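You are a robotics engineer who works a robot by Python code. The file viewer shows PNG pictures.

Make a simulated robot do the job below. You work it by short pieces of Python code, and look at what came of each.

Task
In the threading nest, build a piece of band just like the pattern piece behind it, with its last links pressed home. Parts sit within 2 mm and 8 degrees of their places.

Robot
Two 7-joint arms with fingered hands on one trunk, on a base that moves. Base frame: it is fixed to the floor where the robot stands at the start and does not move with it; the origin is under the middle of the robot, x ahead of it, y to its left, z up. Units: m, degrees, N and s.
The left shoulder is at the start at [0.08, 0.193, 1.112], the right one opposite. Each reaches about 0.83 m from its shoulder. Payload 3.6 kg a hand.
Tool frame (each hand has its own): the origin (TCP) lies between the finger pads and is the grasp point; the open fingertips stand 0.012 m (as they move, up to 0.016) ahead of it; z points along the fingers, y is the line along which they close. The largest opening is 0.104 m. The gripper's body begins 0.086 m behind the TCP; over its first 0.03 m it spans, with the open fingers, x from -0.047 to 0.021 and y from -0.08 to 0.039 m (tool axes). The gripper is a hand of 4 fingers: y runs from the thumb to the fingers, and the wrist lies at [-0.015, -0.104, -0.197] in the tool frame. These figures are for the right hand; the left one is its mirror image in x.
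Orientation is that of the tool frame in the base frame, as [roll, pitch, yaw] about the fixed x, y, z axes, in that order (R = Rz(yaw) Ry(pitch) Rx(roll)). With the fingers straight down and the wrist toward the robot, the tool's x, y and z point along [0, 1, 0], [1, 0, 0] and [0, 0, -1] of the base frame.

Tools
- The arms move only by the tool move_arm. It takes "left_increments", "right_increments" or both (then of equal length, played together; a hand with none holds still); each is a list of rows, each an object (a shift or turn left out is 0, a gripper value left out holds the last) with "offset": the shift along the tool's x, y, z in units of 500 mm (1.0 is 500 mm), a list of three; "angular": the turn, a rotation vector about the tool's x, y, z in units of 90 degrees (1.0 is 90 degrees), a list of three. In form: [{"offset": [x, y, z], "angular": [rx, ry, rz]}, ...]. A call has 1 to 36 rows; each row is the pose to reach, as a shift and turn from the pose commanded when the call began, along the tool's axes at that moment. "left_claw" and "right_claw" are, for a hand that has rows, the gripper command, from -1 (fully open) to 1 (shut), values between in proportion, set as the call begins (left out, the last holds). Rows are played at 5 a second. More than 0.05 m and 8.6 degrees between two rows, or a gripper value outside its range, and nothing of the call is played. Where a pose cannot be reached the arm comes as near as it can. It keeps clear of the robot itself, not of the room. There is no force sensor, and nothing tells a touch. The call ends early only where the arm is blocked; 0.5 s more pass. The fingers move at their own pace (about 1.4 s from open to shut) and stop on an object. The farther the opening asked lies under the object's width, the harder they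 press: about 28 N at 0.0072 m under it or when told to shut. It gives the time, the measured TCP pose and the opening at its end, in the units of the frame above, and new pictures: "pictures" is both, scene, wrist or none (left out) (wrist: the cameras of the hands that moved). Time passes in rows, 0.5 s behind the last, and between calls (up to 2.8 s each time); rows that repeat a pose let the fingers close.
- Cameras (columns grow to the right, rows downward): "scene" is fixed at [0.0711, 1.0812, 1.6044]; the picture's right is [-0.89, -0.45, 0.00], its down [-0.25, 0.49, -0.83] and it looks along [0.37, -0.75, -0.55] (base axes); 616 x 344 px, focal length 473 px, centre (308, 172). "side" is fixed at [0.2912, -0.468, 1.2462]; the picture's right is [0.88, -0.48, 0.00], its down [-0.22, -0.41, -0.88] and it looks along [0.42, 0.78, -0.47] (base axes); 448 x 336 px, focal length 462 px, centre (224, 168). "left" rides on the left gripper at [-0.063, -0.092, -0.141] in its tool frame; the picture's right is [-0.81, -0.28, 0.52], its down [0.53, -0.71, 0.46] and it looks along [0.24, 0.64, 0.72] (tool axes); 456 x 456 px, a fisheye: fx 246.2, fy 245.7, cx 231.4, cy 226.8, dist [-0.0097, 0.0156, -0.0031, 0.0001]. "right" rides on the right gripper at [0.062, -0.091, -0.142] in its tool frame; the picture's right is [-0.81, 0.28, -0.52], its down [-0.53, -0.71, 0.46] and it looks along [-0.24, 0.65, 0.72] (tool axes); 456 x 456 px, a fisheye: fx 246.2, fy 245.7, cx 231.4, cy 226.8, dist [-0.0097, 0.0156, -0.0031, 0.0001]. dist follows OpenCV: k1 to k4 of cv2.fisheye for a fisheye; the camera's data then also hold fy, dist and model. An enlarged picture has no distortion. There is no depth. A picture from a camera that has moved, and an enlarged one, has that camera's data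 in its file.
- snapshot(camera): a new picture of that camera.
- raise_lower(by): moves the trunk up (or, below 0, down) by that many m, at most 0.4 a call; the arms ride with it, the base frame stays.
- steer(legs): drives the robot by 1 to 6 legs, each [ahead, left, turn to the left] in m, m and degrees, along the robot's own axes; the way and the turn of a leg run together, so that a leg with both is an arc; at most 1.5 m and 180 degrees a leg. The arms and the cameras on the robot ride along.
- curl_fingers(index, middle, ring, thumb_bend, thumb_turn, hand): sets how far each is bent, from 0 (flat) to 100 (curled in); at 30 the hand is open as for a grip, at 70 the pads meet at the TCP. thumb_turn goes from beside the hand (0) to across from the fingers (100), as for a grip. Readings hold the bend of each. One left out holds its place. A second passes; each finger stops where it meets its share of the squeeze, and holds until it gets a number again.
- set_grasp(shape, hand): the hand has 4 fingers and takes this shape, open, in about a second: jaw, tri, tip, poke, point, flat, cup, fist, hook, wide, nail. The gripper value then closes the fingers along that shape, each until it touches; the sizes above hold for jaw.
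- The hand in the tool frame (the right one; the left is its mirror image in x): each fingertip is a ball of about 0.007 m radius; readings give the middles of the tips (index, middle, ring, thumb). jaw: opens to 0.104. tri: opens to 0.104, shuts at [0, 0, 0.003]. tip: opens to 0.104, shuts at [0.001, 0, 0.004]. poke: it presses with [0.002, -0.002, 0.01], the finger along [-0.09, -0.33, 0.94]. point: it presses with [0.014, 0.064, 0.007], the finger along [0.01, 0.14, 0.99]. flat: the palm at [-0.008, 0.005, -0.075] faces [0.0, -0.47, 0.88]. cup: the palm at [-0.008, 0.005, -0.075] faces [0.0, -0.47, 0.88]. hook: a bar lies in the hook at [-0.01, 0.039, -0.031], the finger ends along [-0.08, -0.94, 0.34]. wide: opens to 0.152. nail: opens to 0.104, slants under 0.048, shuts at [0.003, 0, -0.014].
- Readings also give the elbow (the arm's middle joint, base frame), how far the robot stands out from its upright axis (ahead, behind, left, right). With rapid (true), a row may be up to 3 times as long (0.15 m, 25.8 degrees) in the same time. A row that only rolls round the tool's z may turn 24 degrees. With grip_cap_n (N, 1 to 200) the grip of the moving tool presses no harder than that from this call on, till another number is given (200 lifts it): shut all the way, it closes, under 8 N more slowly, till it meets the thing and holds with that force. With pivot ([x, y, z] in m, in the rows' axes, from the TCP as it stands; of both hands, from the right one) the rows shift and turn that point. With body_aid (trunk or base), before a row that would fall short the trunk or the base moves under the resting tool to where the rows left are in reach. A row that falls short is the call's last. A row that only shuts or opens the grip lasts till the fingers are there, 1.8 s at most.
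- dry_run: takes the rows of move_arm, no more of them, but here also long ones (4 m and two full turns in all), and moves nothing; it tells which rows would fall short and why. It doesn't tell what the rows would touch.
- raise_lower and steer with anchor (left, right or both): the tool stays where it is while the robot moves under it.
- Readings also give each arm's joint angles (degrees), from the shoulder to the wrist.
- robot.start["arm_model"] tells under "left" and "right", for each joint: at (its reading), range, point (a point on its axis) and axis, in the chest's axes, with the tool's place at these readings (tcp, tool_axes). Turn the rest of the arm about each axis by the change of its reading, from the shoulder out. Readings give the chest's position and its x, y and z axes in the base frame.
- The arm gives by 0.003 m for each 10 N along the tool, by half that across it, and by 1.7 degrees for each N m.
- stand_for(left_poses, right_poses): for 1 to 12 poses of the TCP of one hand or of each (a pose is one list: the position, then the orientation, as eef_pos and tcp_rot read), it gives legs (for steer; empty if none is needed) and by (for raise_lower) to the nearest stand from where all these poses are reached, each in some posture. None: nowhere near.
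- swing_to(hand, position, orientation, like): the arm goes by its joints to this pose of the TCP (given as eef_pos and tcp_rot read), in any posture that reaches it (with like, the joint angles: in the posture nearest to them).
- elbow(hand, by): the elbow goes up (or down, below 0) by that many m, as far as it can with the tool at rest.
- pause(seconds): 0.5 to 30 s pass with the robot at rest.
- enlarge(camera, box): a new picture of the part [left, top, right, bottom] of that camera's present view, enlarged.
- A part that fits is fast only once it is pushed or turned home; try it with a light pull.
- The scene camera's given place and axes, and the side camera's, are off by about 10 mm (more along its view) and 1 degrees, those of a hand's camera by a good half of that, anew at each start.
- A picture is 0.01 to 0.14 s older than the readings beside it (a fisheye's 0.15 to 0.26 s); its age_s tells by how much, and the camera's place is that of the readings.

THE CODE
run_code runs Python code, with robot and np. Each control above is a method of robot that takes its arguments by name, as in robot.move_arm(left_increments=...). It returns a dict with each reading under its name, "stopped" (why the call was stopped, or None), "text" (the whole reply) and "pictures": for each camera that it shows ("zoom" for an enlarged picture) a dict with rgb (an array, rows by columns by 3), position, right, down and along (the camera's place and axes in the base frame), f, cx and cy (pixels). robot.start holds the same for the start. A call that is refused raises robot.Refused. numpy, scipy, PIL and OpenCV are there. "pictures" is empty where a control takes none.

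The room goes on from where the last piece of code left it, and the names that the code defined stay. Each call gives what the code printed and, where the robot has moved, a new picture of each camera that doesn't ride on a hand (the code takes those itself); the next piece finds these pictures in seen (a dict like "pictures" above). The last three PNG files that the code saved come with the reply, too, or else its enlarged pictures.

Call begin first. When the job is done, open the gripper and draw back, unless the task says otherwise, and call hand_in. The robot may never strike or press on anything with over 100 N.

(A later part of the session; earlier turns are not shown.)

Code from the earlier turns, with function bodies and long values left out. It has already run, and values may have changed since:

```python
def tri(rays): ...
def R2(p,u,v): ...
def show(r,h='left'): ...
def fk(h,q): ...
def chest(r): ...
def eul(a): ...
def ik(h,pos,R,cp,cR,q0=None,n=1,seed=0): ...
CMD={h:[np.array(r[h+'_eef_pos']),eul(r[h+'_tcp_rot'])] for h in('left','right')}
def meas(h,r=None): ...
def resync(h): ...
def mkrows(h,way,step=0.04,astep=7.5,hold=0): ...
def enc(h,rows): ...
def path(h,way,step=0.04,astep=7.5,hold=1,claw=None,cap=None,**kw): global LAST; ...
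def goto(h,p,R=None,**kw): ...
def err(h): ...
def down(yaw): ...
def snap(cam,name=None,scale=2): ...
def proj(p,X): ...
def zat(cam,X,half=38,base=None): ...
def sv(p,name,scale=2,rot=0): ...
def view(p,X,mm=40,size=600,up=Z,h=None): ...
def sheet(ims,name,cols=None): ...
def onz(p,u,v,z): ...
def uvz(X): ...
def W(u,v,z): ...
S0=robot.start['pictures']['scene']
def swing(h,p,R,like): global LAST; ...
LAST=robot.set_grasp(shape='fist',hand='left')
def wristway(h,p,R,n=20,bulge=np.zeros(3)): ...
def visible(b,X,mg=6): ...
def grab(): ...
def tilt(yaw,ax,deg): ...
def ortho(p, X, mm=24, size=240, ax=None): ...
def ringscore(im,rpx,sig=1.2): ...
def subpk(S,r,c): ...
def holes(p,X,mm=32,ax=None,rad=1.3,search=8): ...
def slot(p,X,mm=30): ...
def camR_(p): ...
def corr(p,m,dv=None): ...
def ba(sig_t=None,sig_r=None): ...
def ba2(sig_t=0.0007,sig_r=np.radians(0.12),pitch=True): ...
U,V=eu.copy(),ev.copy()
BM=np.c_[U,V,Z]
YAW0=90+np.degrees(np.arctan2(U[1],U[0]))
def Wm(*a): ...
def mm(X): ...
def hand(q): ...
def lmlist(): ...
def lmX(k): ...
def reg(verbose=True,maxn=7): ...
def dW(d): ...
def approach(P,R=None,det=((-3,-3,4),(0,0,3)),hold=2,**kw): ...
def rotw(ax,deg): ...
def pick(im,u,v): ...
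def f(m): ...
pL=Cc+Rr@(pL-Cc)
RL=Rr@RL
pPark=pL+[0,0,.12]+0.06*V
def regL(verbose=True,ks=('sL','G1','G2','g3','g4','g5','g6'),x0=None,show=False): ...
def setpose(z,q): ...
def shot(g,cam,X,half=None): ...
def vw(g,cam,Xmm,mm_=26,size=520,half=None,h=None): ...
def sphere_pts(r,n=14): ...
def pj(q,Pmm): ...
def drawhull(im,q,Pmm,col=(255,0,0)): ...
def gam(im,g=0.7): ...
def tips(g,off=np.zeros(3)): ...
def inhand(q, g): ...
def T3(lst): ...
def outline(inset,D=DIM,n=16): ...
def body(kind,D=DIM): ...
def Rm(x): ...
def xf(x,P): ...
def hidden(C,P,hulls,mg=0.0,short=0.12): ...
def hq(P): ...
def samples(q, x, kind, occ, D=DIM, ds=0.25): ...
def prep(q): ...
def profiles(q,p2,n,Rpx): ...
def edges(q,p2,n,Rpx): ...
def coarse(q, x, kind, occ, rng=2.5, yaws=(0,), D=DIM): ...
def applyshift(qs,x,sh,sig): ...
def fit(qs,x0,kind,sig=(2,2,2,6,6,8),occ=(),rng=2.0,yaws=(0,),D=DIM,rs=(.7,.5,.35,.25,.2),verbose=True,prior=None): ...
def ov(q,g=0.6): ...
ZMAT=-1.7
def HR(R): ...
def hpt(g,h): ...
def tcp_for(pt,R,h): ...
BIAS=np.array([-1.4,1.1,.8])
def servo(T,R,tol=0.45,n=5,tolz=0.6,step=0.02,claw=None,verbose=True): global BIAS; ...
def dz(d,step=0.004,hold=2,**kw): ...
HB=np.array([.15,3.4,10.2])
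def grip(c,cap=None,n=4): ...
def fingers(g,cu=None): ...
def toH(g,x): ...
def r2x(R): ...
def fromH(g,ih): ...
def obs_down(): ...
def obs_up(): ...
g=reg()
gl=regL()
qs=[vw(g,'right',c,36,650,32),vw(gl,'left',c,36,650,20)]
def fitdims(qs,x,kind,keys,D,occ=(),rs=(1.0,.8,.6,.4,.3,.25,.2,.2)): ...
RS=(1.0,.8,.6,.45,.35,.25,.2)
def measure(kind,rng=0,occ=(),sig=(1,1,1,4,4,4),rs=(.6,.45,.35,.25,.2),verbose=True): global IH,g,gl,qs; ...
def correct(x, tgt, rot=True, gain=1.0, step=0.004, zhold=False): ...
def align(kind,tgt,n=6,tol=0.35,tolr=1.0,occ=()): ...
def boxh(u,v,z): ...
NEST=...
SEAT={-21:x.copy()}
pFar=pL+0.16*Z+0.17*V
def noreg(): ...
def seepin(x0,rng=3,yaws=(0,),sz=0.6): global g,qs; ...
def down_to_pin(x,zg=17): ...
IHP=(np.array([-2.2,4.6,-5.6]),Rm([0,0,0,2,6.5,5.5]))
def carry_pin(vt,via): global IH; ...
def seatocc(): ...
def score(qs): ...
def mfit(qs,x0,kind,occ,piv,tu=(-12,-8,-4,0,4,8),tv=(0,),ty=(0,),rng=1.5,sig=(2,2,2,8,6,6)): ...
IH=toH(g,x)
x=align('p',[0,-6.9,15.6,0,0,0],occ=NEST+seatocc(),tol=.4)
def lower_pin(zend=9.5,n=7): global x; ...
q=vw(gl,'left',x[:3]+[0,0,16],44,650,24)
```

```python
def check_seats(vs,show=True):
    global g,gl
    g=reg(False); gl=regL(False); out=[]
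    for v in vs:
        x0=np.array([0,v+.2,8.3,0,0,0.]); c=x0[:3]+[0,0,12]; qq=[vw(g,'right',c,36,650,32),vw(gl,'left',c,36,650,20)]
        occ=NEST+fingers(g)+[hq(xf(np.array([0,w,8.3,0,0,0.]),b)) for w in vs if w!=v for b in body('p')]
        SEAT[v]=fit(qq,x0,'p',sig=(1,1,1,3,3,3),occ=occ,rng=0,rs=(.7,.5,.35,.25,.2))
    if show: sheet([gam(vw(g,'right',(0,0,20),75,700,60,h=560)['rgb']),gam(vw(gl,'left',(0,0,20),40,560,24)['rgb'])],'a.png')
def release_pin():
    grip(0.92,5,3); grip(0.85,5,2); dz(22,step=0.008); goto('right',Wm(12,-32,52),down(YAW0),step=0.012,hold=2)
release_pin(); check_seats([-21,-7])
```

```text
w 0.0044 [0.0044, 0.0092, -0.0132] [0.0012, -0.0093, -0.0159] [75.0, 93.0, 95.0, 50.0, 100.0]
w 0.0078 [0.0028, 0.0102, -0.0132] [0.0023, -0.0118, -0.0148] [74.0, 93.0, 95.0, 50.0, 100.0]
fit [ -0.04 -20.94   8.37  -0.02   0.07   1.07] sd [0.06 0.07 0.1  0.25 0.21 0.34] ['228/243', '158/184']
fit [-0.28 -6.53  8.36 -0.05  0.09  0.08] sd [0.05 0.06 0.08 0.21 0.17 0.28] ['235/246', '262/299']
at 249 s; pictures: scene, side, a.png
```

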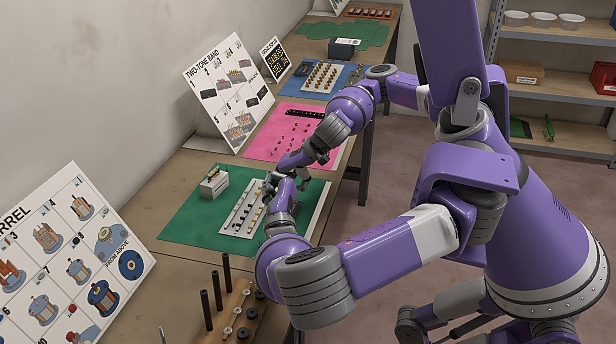

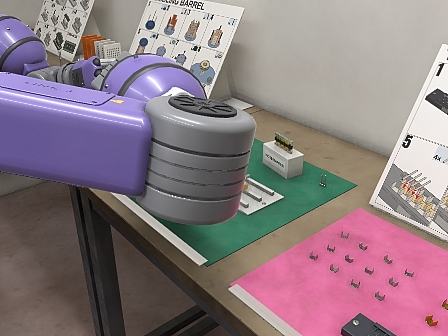

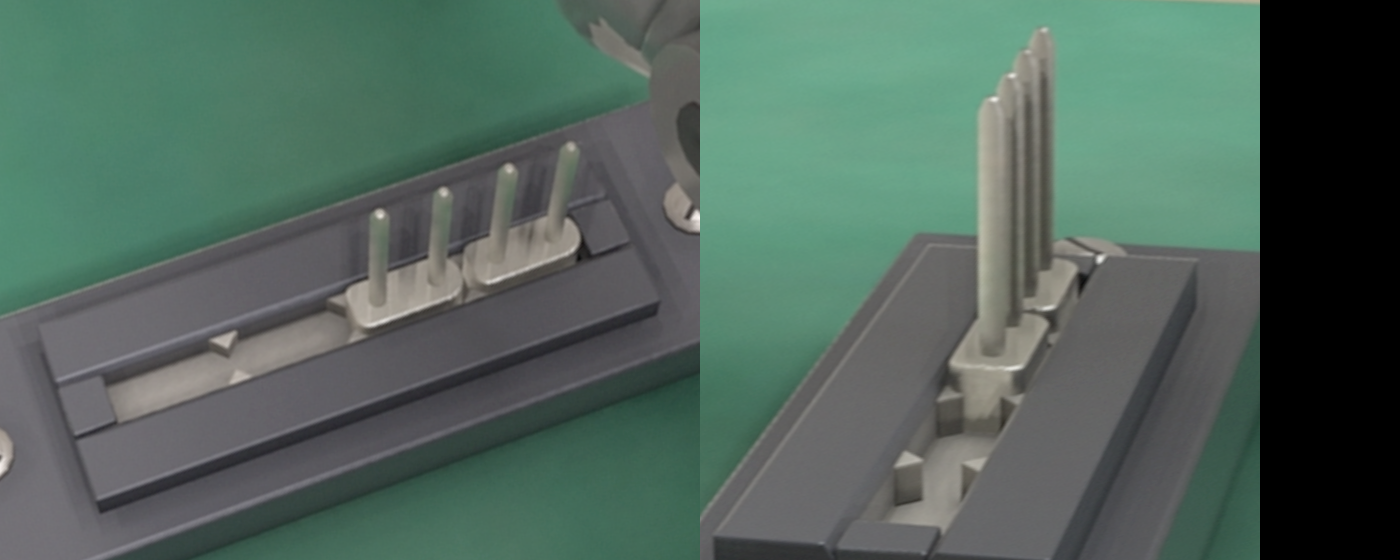

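```python
obs_up(); goto('left',pFar,RL,step=0.03)
xA=np.array([38.6,145,ZMAT,0,0,-45.]); R=down(YAW0-45)
way=[(Wm(15,30,62),down(YAW0)),(Wm(tcp_for(xA[:3]+[0,0,17],R,HB)+[0,0,42]),R)]
d=robot.dry_run(right_increments=enc('right',mkrows('right',way+[(Wm(tcp_for(xA[:3]+[0,0,17],R,HB)),R)],step=0.025))); print(d['text'][:300])
if 'every row is in reach' in d['text']:
    path('right',way,step=0.025,hold=3,claw=0.8); print(LAST['right_joint angles'],err('right'))
    xA=seepin(xA,6,(-8,-4,0,4,8))
    sheet([ov(qs[0]),g['b']],'a.png')
```

```text
every row is in reach
right fingertips at the last pose, as now bent (base frame): [[0.568, 0.344, 0.818], [0.549, 0.344, 0.852], [0.537, 0.331, 0.861], [0.548, 0.356, 0.82]]
[112.9, 2.5, -95.1, 89.9, 54.2, -109.9, 130.3] (array([-1.67,  0.36, -0.4 ]), array([ 0.  ,  0.  , -0.09]))
fit [ 38.   146.31  -1.6    0.03  -0.01 -43.77] sd [0.08 0.31 0.51 0.18 0.13 0.49] ['302/319']
at 255 s; pictures: scene, side, a.png
```

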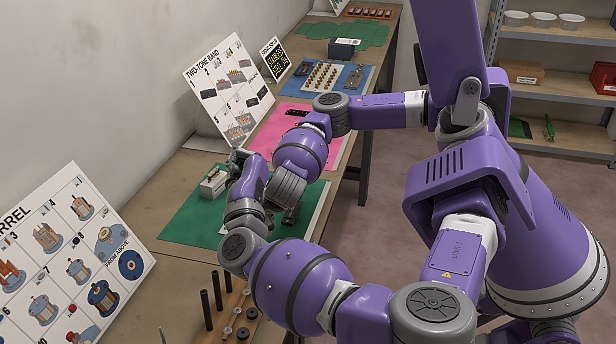

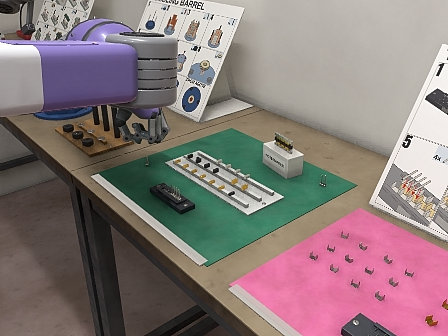

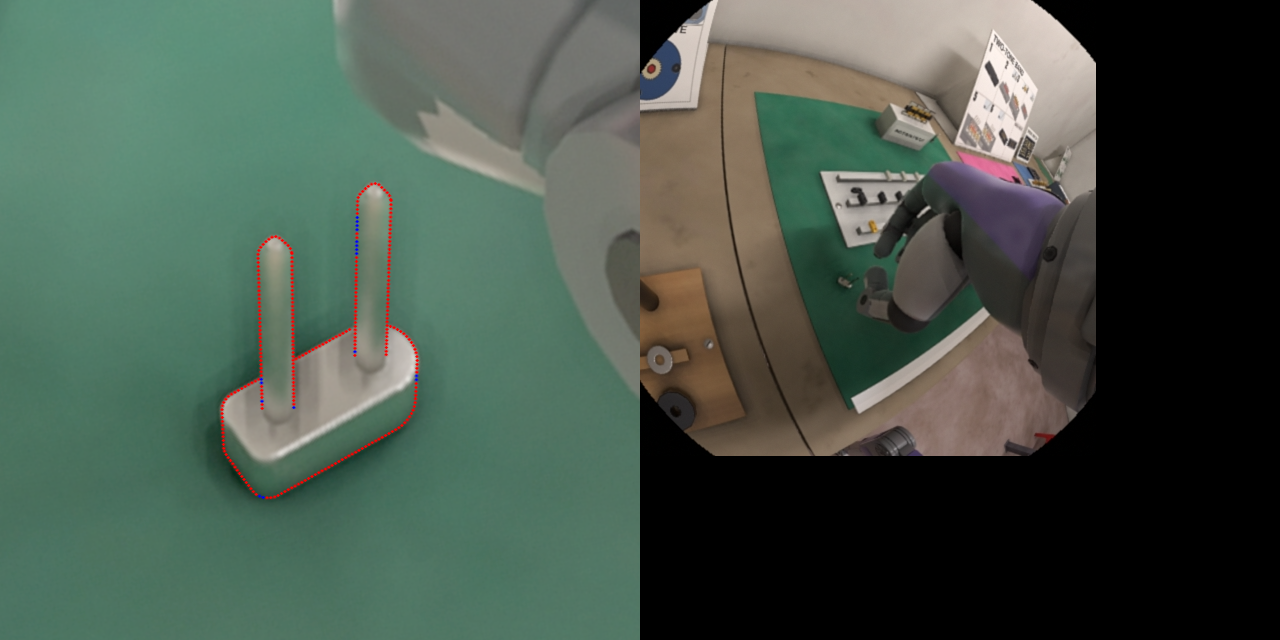

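```python
xA=down_to_pin(xA); a0=ov(qs[0])
def carry_pin(vt,via):
    global IH,g,gl,qs
    grip(0.9,5); grip(1.0,5,6); dz(16,step=0.005); dz(30,step=0.012)
    IH=(np.array([-1.5,3.4,-6.]),Rm([0,0,0,0,5,6])); R=BM@IH[1].T@BM.T@down(YAW0); T=tcp_for([0,vt,42],R,IH[0])
    path('right',[(Wm(v),None) for v in via]+[(Wm(T+[1.4,-1.3,0]),R)],step=0.012,astep=4,hold=3)
    if np.linalg.norm(CMD['left'][0]-pL)>0.15: goto('left',pPark,RL,step=0.03)
    if np.linalg.norm(CMD['left'][0]-pL)>0.01: obs_down()
    g=reg(False); gl=regL(False); x0=fromH(g,IH); c=x0[:3]+[0,0,10]; qs=[vw(g,'right',c,36,650,32),vw(gl,'left',c,36,650,20)]
    x=mfit(qs,x0,'p',fingers(g),[0,0,16],tu=(-12,-8,-4,0,4,8,12)); IH=toH(g,x); print(IH[0],r2x(IH[1]))
    return x
x=carry_pin(7,[])
sheet([a0[:,150:450]]+[ov(q)[:640,150:450] for q in qs],'a.png')
```

```text
fit [ 38.39 146.23  -1.34   0.04  -0.02 -43.55] sd [0.15 0.54 0.84 0.21 0.15 0.62] ['223/228']
h 21 err [ 0.39 -0.08  0.26]
fit [ 37.71 145.98  -1.26   0.04   0.01 -43.3 ] sd [0.14 0.48 0.68 0.21 0.14 0.83] ['187/188']
fit [ 38.04 146.01  -1.02   0.03   0.04 -43.43] sd [0.15 0.48 0.68 0.21 0.15 0.8 ] ['207/208']
h 8 err [0.26 0.   0.25]
fit [ 38.28 146.25  -1.5   -0.     0.02 -43.33] sd [0.11 0.37 0.49 0.19 0.14 0.62] ['240/240']
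h 0 err [ 0.24  0.24 -0.48]
w 0.0059 [0.004, 0.011, -0.0141] [0.0019, -0.0102, -0.0151] [74.0, 93.0, 95.0, 50.0, 100.0]
w 0.0 [0.0037, 0.0063, -0.0129] [0.002, -0.0068, -0.0149] [76.0, 99.0, 100.0, 50.0, 100.0]
fit [-0.4   8.12 41.27  1.47  1.84  0.2 ] sd [0.05 0.07 0.05 0.24 0.2  0.45] ['143/147', '177/198']
[-1.7206  4.3516 -6.3402] [1.1809 7.0644 6.0656]
at 272 s; pictures: scene, side, a.png
```

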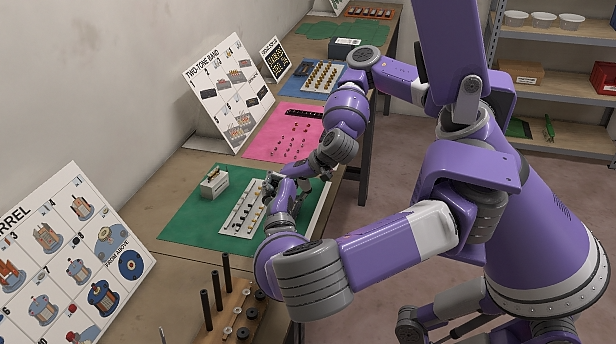

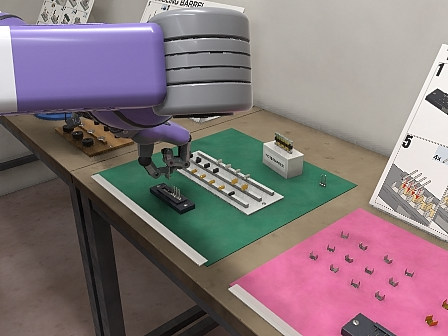

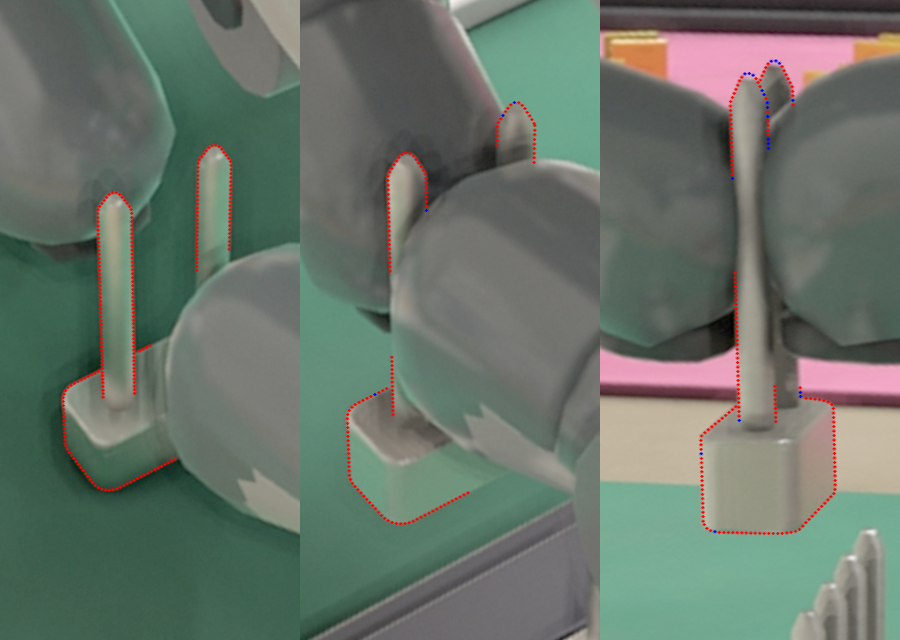

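```python
correct(x,np.array([0,7.8,24,0,0,0.])); x=measure('p',occ=NEST+seatocc())
x=align('p',[0,7.2,15.6,0,0,0],occ=NEST+seatocc(),tol=.42)
if np.hypot(x[0],x[1]-7.2)<0.65: lower_pin()
q=vw(gl,'left',x[:3]+[0,0,16],44,650,24)
sheet([ov(qs[0]),gam(q['rgb'])],'a.png')
```

```text
fit [ 0.35  7.33 24.21  0.26  0.52 -0.77] sd [0.05 0.07 0.07 0.26 0.21 0.5 ] ['140/149', '167/191']
fit [ 0.35  7.33 24.21  0.26  0.53 -0.78] sd [0.05 0.07 0.07 0.26 0.21 0.49] ['140/149', '166/191']
fit [-0.22  7.   16.63  0.27  0.41 -0.09] sd [0.05 0.07 0.06 0.27 0.19 0.43] ['139/146', '172/189']
fit [-0.16  7.32 15.12  0.16  0.28 -0.03] sd [0.05 0.08 0.05 0.27 0.19 0.43] ['141/147', '177/197']
aligned
fit [-0.18  7.38 14.06  0.19  0.29 -0.01] sd [0.05 0.07 0.05 0.26 0.19 0.42] ['139/147', '181/195']
   hand [ 0.37  3.01 20.64] IH [-1.75  4.42 -6.33]
fit [-0.16  7.41 12.88  0.17  0.25 -0.13] sd [0.05 0.07 0.06 0.26 0.19 0.45] ['139/148', '175/197']
   hand [ 0.45  3.01 19.42] IH [-1.81  4.44 -6.28]
fit [-0.14  7.38 11.52  0.27  0.34 -0.07] sd [0.06 0.07 0.07 0.26 0.21 0.5 ] ['125/129', '155/177']
   hand [ 0.35  3.05 18.22] IH [-1.69  4.39 -6.46]
fit [-0.18  7.44 10.57  0.22  0.26 -0.1 ] sd [0.07 0.08 0.07 0.27 0.22 0.56] ['122/126', '146/173']
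   hand [ 0.37  3.06 17.15] IH [-1.74  4.42 -6.33]
fit [-0.12  7.43  9.45  0.27  0.29 -0.02] sd [0.07 0.09 0.07 0.29 0.24 0.56] ['120/124', '139/165']
   hand [ 0.4   3.06 16.04] IH [-1.72  4.42 -6.34]
at 278 s; pictures: scene, side, a.png
```

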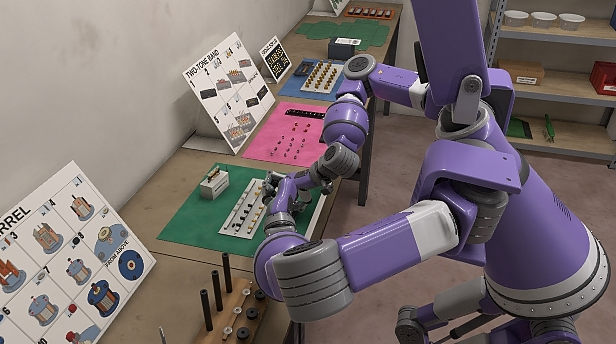

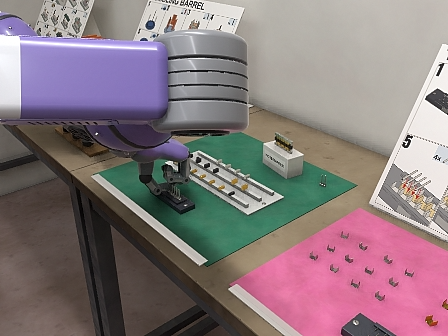

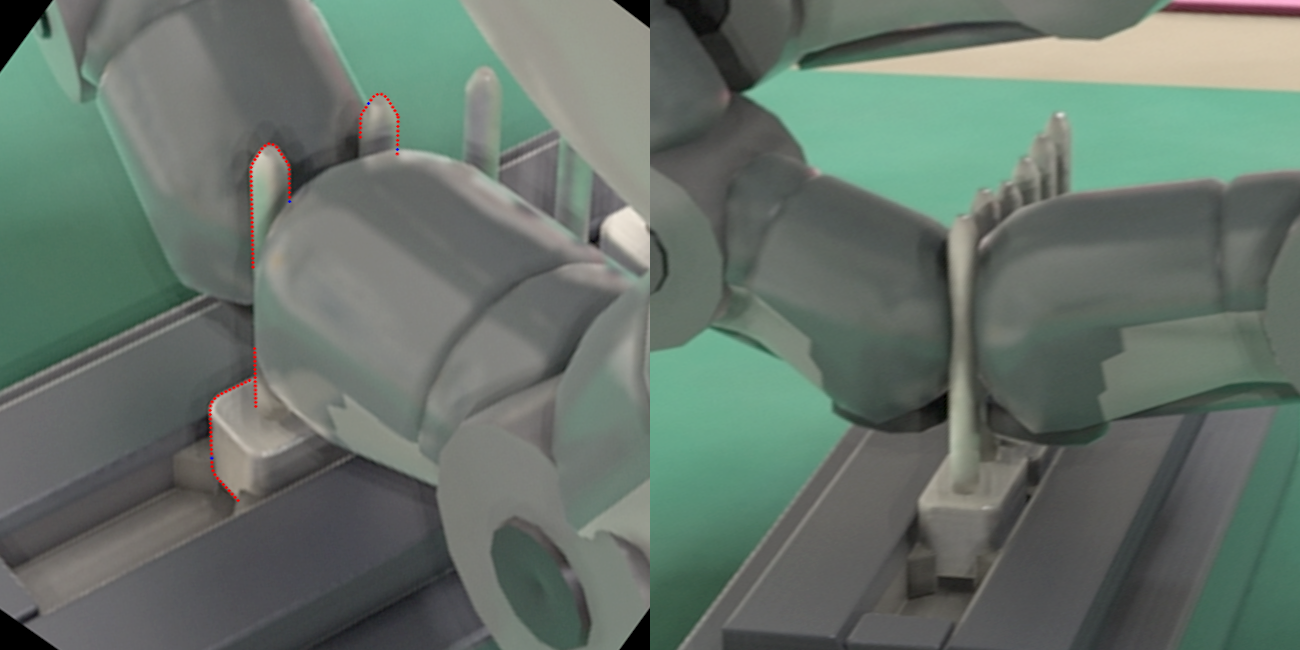

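```python
release_pin(); check_seats([-21,-7,7],False)
print('card corner',mm(onz(S0,236,155,0.8)),mm(onz(S0,275,100,0.8)),'block',mm(onz(S0,229,185,.8)),mm(onz(S0,213,199,.8)))
xF=np.array([245,-147,ZMAT,0,0,5.]); R=down(YAW0+5)
way=[(Wm(40,-70,90),down(YAW0)),(Wm(160,-150,100),R),(Wm(tcp_for(xF[:3]+[0,0,17],R,HB)+[0,0,45]),R)]
d=robot.dry_run(right_increments=enc('right',mkrows('right',way+[(Wm(tcp_for(xF[:3]+[0,0,17],R,HB)),R)],step=0.025))); print(d['text'][:300])
if 'every row is in reach' in d['text']:
    path('right',way,step=0.025,hold=3,claw=0.8); print(LAST['right_joint angles'],err('right'))
    xF=seepin(xF,6,(-8,-4,0,4,8))
    sheet([ov(qs[0]),g['b']],'a.png')
```

```text
w 0.0043 [0.0033, 0.01, -0.0125] [0.0024, -0.0104, -0.015] [74.0, 93.0, 95.0, 50.0, 100.0]
w 0.0073 [0.0033, 0.0108, -0.0124] [0.0023, -0.0124, -0.0148] [74.0, 93.0, 95.0, 50.0, 100.0]
fit [  0.01 -21.01   8.29   0.01   0.1    1.08] sd [0.06 0.07 0.1  0.25 0.2  0.32] ['227/245', '162/183']
fit [-0.3  -6.55  8.47  0.    0.09  0.19] sd [0.05 0.06 0.08 0.21 0.17 0.3 ] ['224/233', '161/184']
fit [-0.23  7.05  8.32 -0.02  0.1  -0.59] sd [0.05 0.05 0.07 0.18 0.16 0.29] ['220/238', '262/300']
card corner [ 277.5069 -249.9701    0.    ] [ 289.9032 -684.4528    0.    ] block [231.7374 -85.9779   0.    ] [248.0208  -9.8264   0.    ]
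every row is in reach
right fingertips at the last pose, as now bent (base frame): [[0.83, 0.108, 0.818], [0.818, 0.093, 0.852], [0.82, 0.076, 0.861], [0.808, 0.1, 0.82]]
[124.2, 36.9, -111.2, 61.8, 84.3, -39.7, 28.6] (array([-0.12, -0.91,  1.2 ]), array([ 0.16,  0.15, -0.09]))
fit [ 250.27 -143.31   -1.65    1.97   -0.01   15.21] sd [0.34 0.18 0.61 0.44 0.2  1.01] ['154/323']
at 287 s; pictures: scene, side, a.png
```

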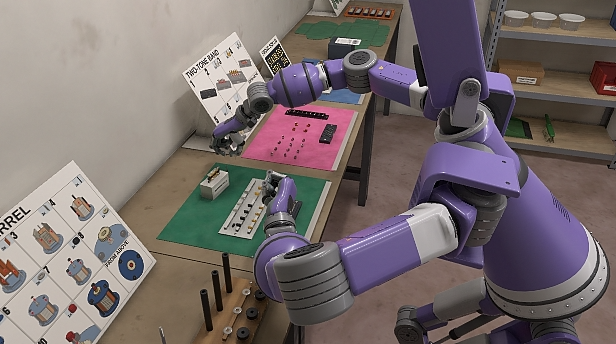

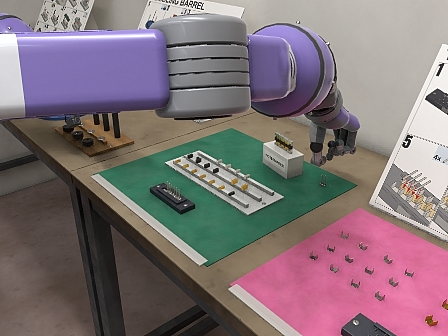

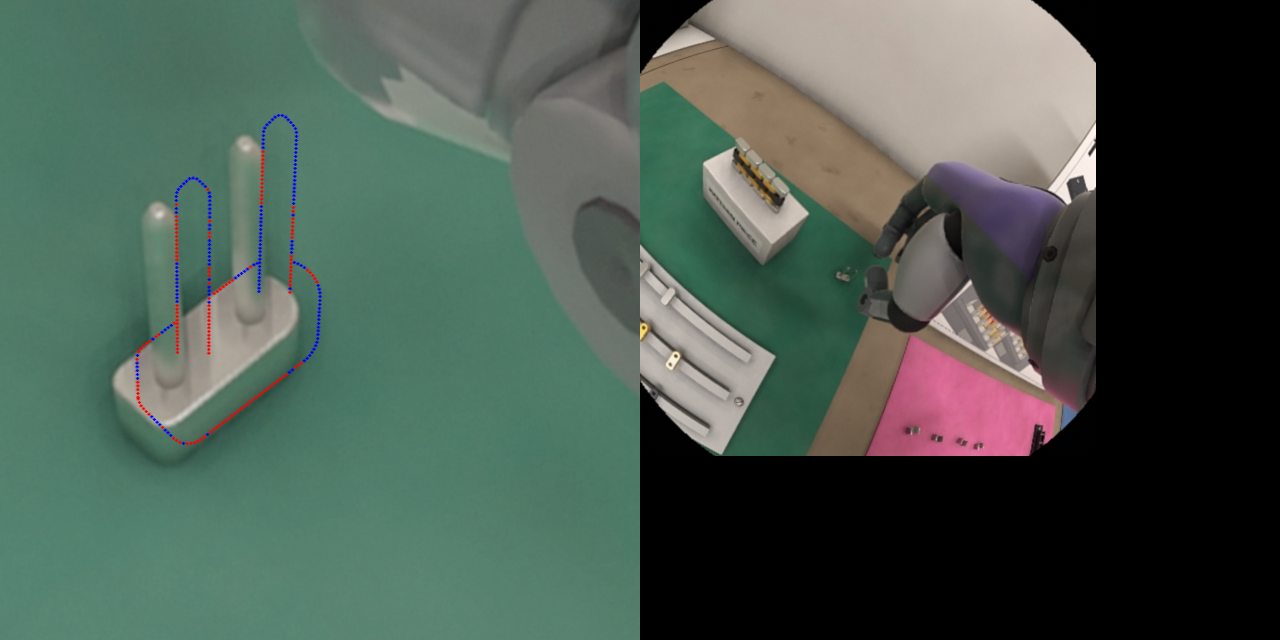

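```python
xF=seepin(np.r_[xF[:2]+[0,2],ZMAT,0,0,15],3,(-4,0,4))
if qs[0]['fit'][1].mean()>.85:
    R=down(YAW0+xF[5]); goto('right',Wm(tcp_for(xF[:3]+[0,0,17+38],R,HB)-BIAS),R,step=0.008,hold=2); xF=seepin(np.r_[xF[:2],ZMAT,0,0,xF[5]],2)
    if qs[0]['fit'][1].mean()>.85: xF=down_to_pin(xF)
sheet([ov(qs[0])],'a.png')
```

```text
fit [ 249.84 -141.58   -1.79   -0.03   -0.02   15.99] sd [0.3  0.14 0.52 0.14 0.16 0.42] ['287/316']
fit [ 250.14 -141.75   -1.64    0.01   -0.07   16.08] sd [0.31 0.1  0.51 0.14 0.21 0.47] ['300/311']
fit [ 249.51 -141.8    -1.84   -0.04    0.     15.97] sd [0.36 0.11 0.56 0.16 0.18 0.62] ['216/227']
fit [ 248.76 -141.89   -2.02   -0.06   -0.01   15.82] sd [0.51 0.15 0.79 0.17 0.18 0.65] ['216/227']
fit [ 249.33 -142.03   -1.67   -0.05    0.02   15.87] sd [0.34 0.1  0.51 0.17 0.18 0.62] ['211/220']
h 21 err [ 0.49 -0.16  0.32]
fit [ 248.56 -141.85   -1.83   -0.08    0.     15.96] sd [0.36 0.11 0.51 0.19 0.18 0.86] ['202/207']
fit [ 248.76 -141.4    -1.82   -0.11    0.02   16.02] sd [0.36 0.11 0.5  0.22 0.19 0.8 ] ['214/217']
h 8 err [ 0.13  0.47 -0.  ]
fit [ 249.58 -141.77   -1.55   -0.13    0.02   16.24] sd [0.37 0.11 0.49 0.2  0.19 0.63] ['258/261']
fit [ 249.4  -142.51   -1.54   -0.04    0.01   16.31] sd [0.38 0.11 0.5  0.16 0.19 0.68] ['239/242']
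fit [ 249.07 -142.13   -1.51   -0.04    0.02   16.21] sd [0.38 0.11 0.51 0.16 0.19 0.65] ['250/252']
h 0 err [-0.34  0.3   0.04]
at 295 s; pictures: scene, side, a.png
```

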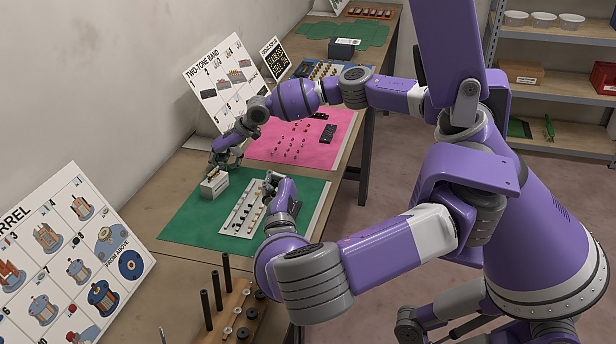

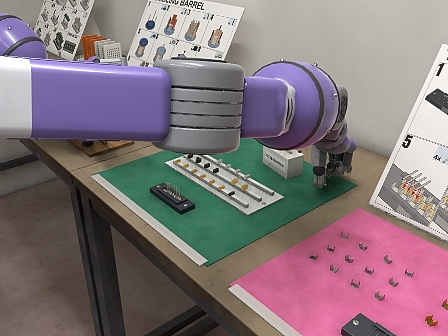

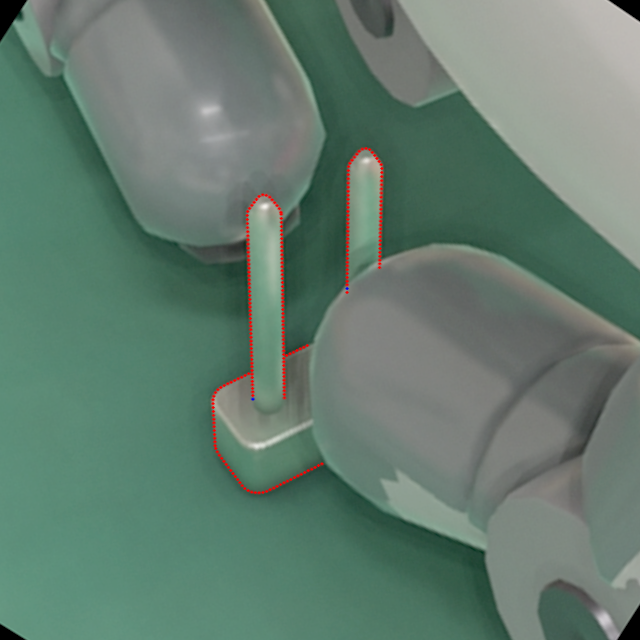

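```python
x=carry_pin(21,[(160,-145,62),(50,-50,62),(10,10,58)])
sheet([ov(q)[:640,150:450] for q in qs],'a.png')
```

```text
w 0.0047 [0.0045, 0.0095, -0.0134] [0.0027, -0.011, -0.0157] [74.0, 93.0, 95.0, 50.0, 100.0]
w 0.0 [0.004, 0.0064, -0.0138] [0.003, -0.0066, -0.0166] [76.0, 100.0, 100.0, 50.0, 100.0]
fit [ 0.3  22.87 43.22  8.16 -0.2  -4.23] sd [0.05 0.06 0.04 0.27 0.2  0.48] ['181/191', '192/221']
[-1.3971  6.8071 -5.7076] [8.0955 5.6265 1.2616]
at 309 s; pictures: scene, side, a.png
```

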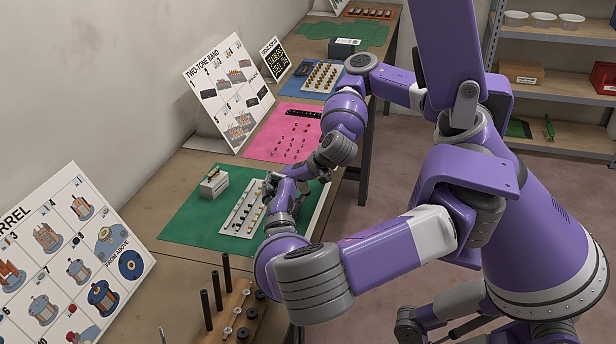

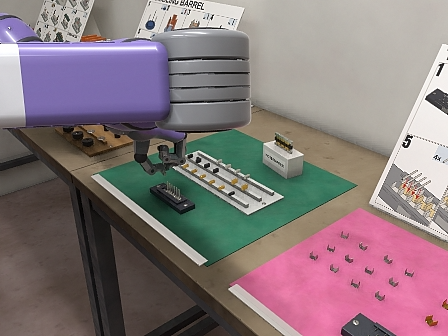

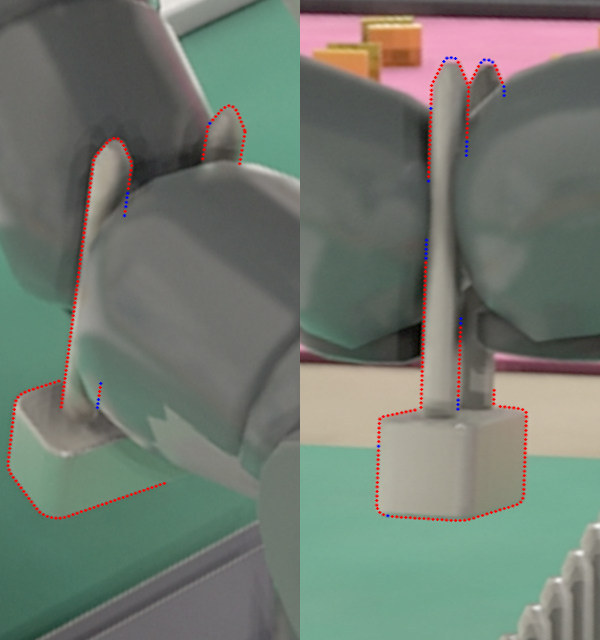

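```python
correct(x,np.array([0,22,38,0,0,0.])); x=measure('p',occ=NEST+seatocc(),rs=RS)
correct(x,np.array([0,21.5,24,0,0,0.])); x=measure('p',occ=NEST+seatocc())
x=align('p',[0,21.0,15.6,0,0,0],occ=NEST+seatocc(),tol=.42)
if np.hypot(x[0],x[1]-21.0)<0.6: lower_pin()
q=vw(gl,'left',x[:3]+[0,0,16],44,650,24)
sheet([ov(qs[0]),gam(q['rgb'])],'a.png')
```

```text
fit [-0.63 22.96 37.48  1.42  0.56  1.97] sd [0.04 0.07 0.04 0.27 0.2  0.41] ['183/189', '192/217']
fit [-0.3  22.13 23.76  0.12  0.43 -0.13] sd [0.05 0.08 0.07 0.32 0.2  0.43] ['179/186', '179/204']
fit [-0.33 22.14 23.78  0.11  0.43 -0.13] sd [0.05 0.08 0.07 0.32 0.2  0.43] ['178/186', '179/205']
fit [ 0.12 21.12 16.06  0.08  0.38 -0.23] sd [0.05 0.07 0.05 0.3  0.2  0.47] ['169/188', '195/213']
aligned
fit [ 0.11 21.35 14.95  0.16  0.35 -0.15] sd [0.05 0.08 0.05 0.31 0.19 0.45] ['176/187', '191/213']
   hand [ 1.16 15.08 22.07] IH [-2.09  7.27 -5.83]
fit [ 0.15 21.46 13.59  0.12  0.33 -0.13] sd [0.05 0.08 0.05 0.29 0.19 0.42] ['179/189', '195/221']
   hand [ 1.36 15.08 20.53] IH [-2.23  7.34 -5.62]
fit [-0.14 21.49 12.36  1.67  1.47  2.05] sd [0.05 0.08 0.06 0.34 0.2  0.47] ['134/164', '169/201']
   hand [ 1.3  15.14 19.51] IH [-2.48  7.32 -5.81]
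fit [-0.1  21.96 11.78  2.85  0.99  2.03] sd [0.06 0.11 0.07 0.48 0.27 0.55] ['119/166', '159/194']
   hand [ 1.22 15.22 18.6 ] IH [-2.35  7.66 -5.43]
fit [-0.05 22.   11.34  3.97  0.55  1.93] sd [0.06 0.12 0.08 0.46 0.31 0.6 ] ['113/151', '153/199']
   hand [ 1.21 15.09 18.08] IH [-2.29  7.82 -5.33]
fit [-0.1  22.47 10.8   7.35  0.18  1.82] sd [0.07 0.11 0.12 0.46 0.28 0.54] ['106/150', '127/169']
   hand [ 1.12 14.83 17.07] IH [-2.24  8.46 -4.75]
at 317 s; pictures: scene, side, a.png
```

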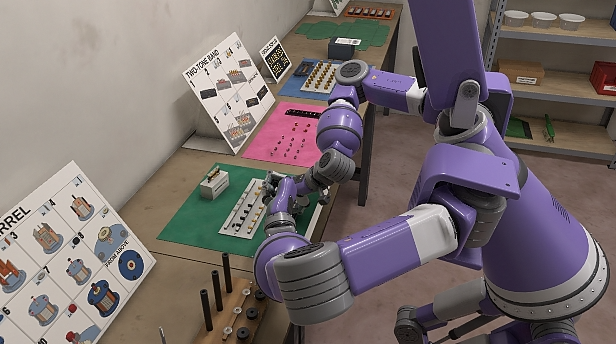

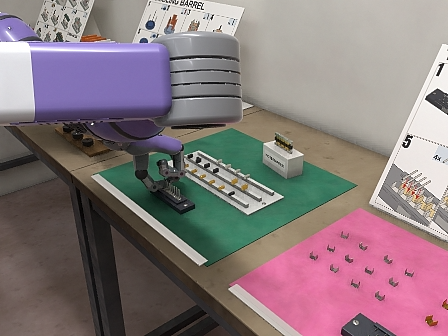

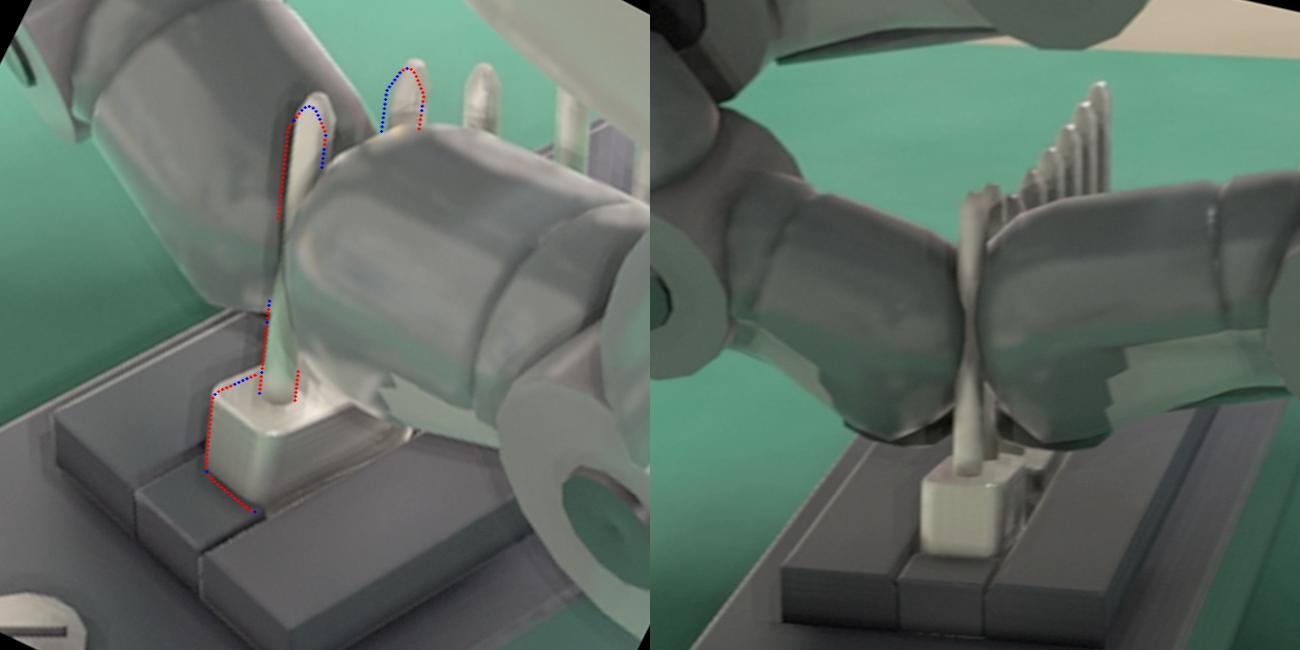

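```python
dz(4.5); g=reg(False); gl=regL(False); x0=fromH(g,IH); c=x0[:3]+[0,0,10]; qs=[vw(g,'right',c,36,650,32),vw(gl,'left',c,36,650,20)]
x=mfit(qs,x0,'p',fingers(g)+NEST+seatocc(),[0,0,16],tu=(-4,0,3,6)); IH=toH(g,x); print(IH[0],r2x(IH[1]))
sheet([ov(q) for q in qs],'a.png')
```

```text
fit [-0.09 22.87 13.66 10.48  1.95  1.82] sd [0.08 0.1  0.08 0.42 0.34 0.63] ['166/174', '122/180']
[-2.131   8.941  -4.5609] [19.8044  8.4347  4.7488]
at 318 s; pictures: scene, side, a.png
```

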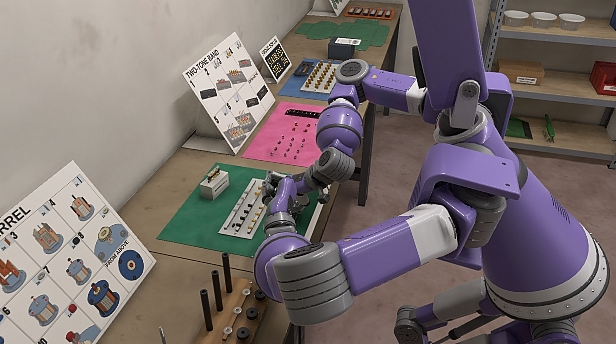

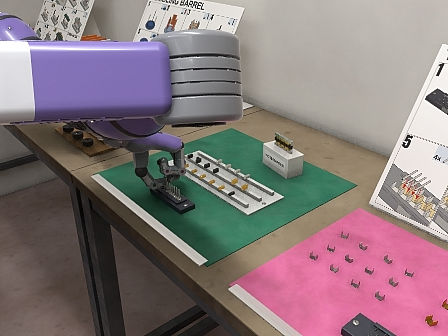

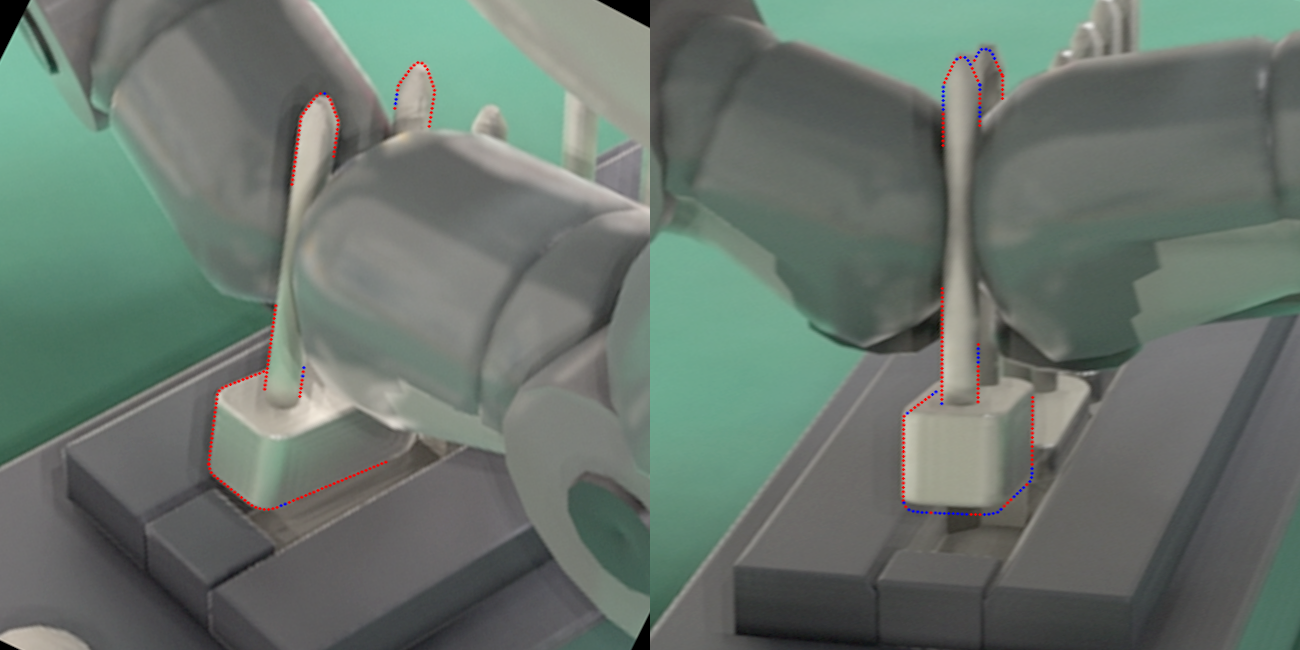

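```python
goto('left',pL+0.04*V,RL,step=0.02,hold=2)
dz(5); x=measure('p',occ=NEST+seatocc())
tgt=np.array([0,21.5,19,0.5,0,0.]); dR=Rm(tgt)@Rm(x).T; p=mm(g['p']); d=tgt[:3]+dR@(p-x[:3])-p
dr=robot.dry_run(right_increments=enc('right',mkrows('right',[(CMD['right'][0]+dW(d),BM@dR@BM.T@CMD['right'][1]),(CMD['right'][0]+dW(d-[0,0,10]),None)],astep=3))); print(dr['text'][:200])
if 'every row is in reach' in dr['text']:
    correct(x,tgt); print(LAST['right_joint angles']); x=measure('p',occ=NEST+seatocc(),rs=RS)
    x=align('p',[0,20.85,15.,0.3,0,0],occ=NEST+seatocc(),tol=.35)
sheet([ov(q) for q in qs],'a.png')
```

```text
fit [ 0.71 24.18 19.2  10.49  0.5   1.53] sd [0.06 0.08 0.06 0.33 0.22 0.44] ['198/206', '165/210']
every row is in reach
right fingertips at the last pose, as now bent (base frame): [[0.551, 0.223, 0.828], [0.539, 0.223, 0.872], [0.537, 0.209, 0.884], [0.539, 0.22, 0.828]]
[122.3, 23.9, -114.3, 123.1, 39.5, -100.3, 103.4]
fit [-0.03 21.95 19.46  0.24 -0.46 -0.05] sd [0.05 0.09 0.05 0.33 0.19 0.4 ] ['202/208', '195/220']
fit [-0.05 21.96 19.48  0.22 -0.47 -0.08] sd [0.05 0.09 0.05 0.32 0.19 0.4 ] ['202/208', '197/221']
fit [-4.68 24.47 19.85 -0.13 -2.36 -0.53] sd [0.11 0.13 0.1  0.44 0.37 0.67] ['199/212', '58/216']
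fit [ 3.28 18.72 11.99  1.23  3.37  0.9 ] sd [0.1  0.15 0.11 0.63 0.5  0.77] ['132/221', '107/221']
fit [ 0.95 19.92 13.56  3.2   0.57 -1.62] sd [0.08 0.12 0.08 0.48 0.3  0.63] ['169/232', '130/236']
fit [ 0.72 21.43 14.97  0.05 -0.36  0.27] sd [0.09 0.13 0.1  0.47 0.31 0.58] ['170/233', '120/239']
fit [-0.91 21.61 14.62  0.97  0.74  0.85] sd [0.1  0.14 0.09 0.52 0.36 0.6 ] ['170/233', '128/237']
at 326 s; pictures: scene, side, a.png
```

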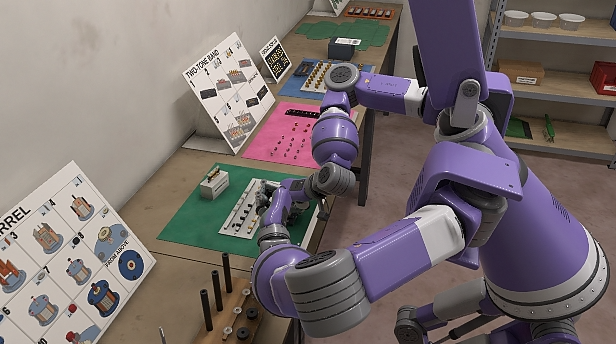

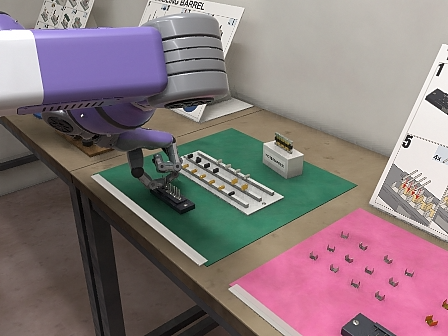

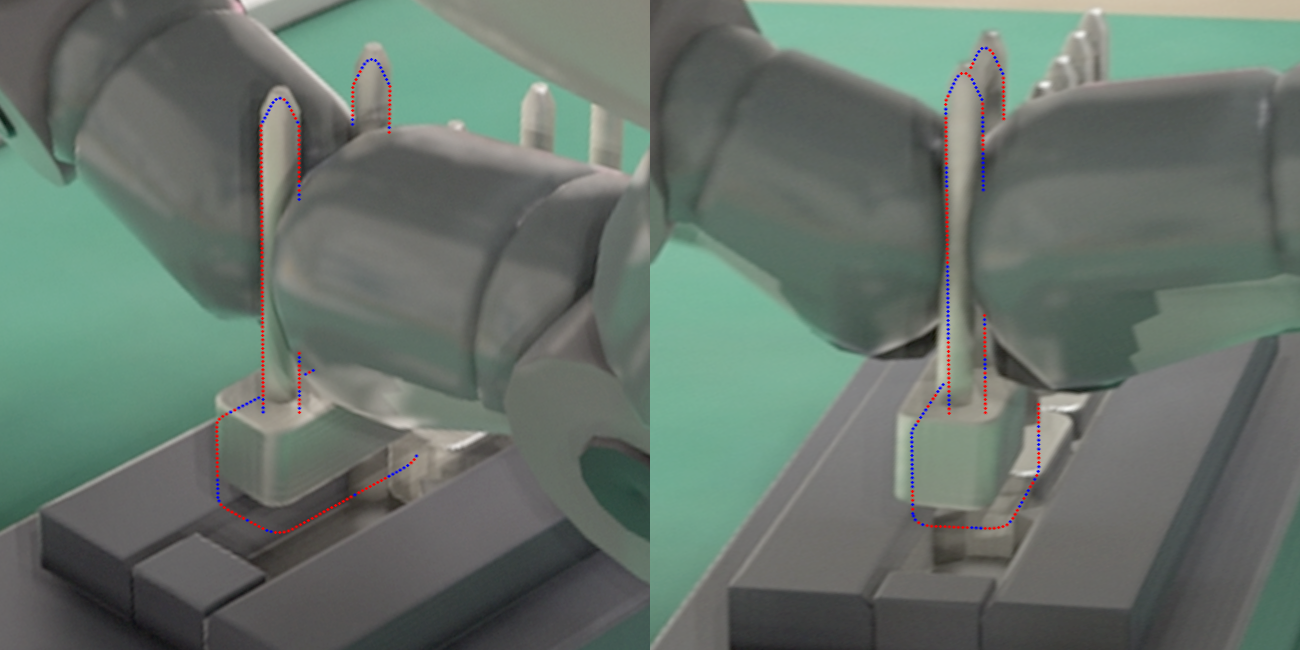

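```python
g=reg(); gl=regL(); print([k for k in lmlist() if visible(g['bc'],lmX(k),10)])
x0=fromH(g,IH); c=x0[:3]+[0,0,10]; qs=[vw(g,'right',c,36,650,32),vw(gl,'left',c,36,650,20)]
x=mfit(qs,x0+[.5,0,1,0,0,0],'p',fingers(g)+NEST+seatocc(),[0,0,16],tu=(-3,0,3),tv=(-3,0)); IH=toH(g,x); print(IH[0],r2x(IH[1]))
sheet([ov(q) for q in qs]+[g['b']['rgb']],'a.png')
```

```text
reg 9 of 9 rms 0.030 true-cmd [-1.34  1.99 -0.56] meas-cmd [-0.2   0.49  0.48] rot [ 0.07 -0.04  0.02]
regL 13 of 13 [0.09 0.05 0.06 0.06 0.05 0.07 0.06 0.03 0.03 0.1  0.08 0.08 0.11] cam [-48.7  282.92  98.31] dv [-0.26  0.73 -0.33] [ 0.13  0.11 -0.03]
['sL', 'g1', 'g2', 'g3', 'g4']
fit [ 0.22 20.51 15.67 -1.89 -2.46  0.06] sd [0.06 0.09 0.05 0.36 0.19 0.47] ['217/229', '186/231']
[-1.2523  9.6517 -2.71  ] [20.988   6.5101  2.9519]
at 326 s; pictures: a.png
```

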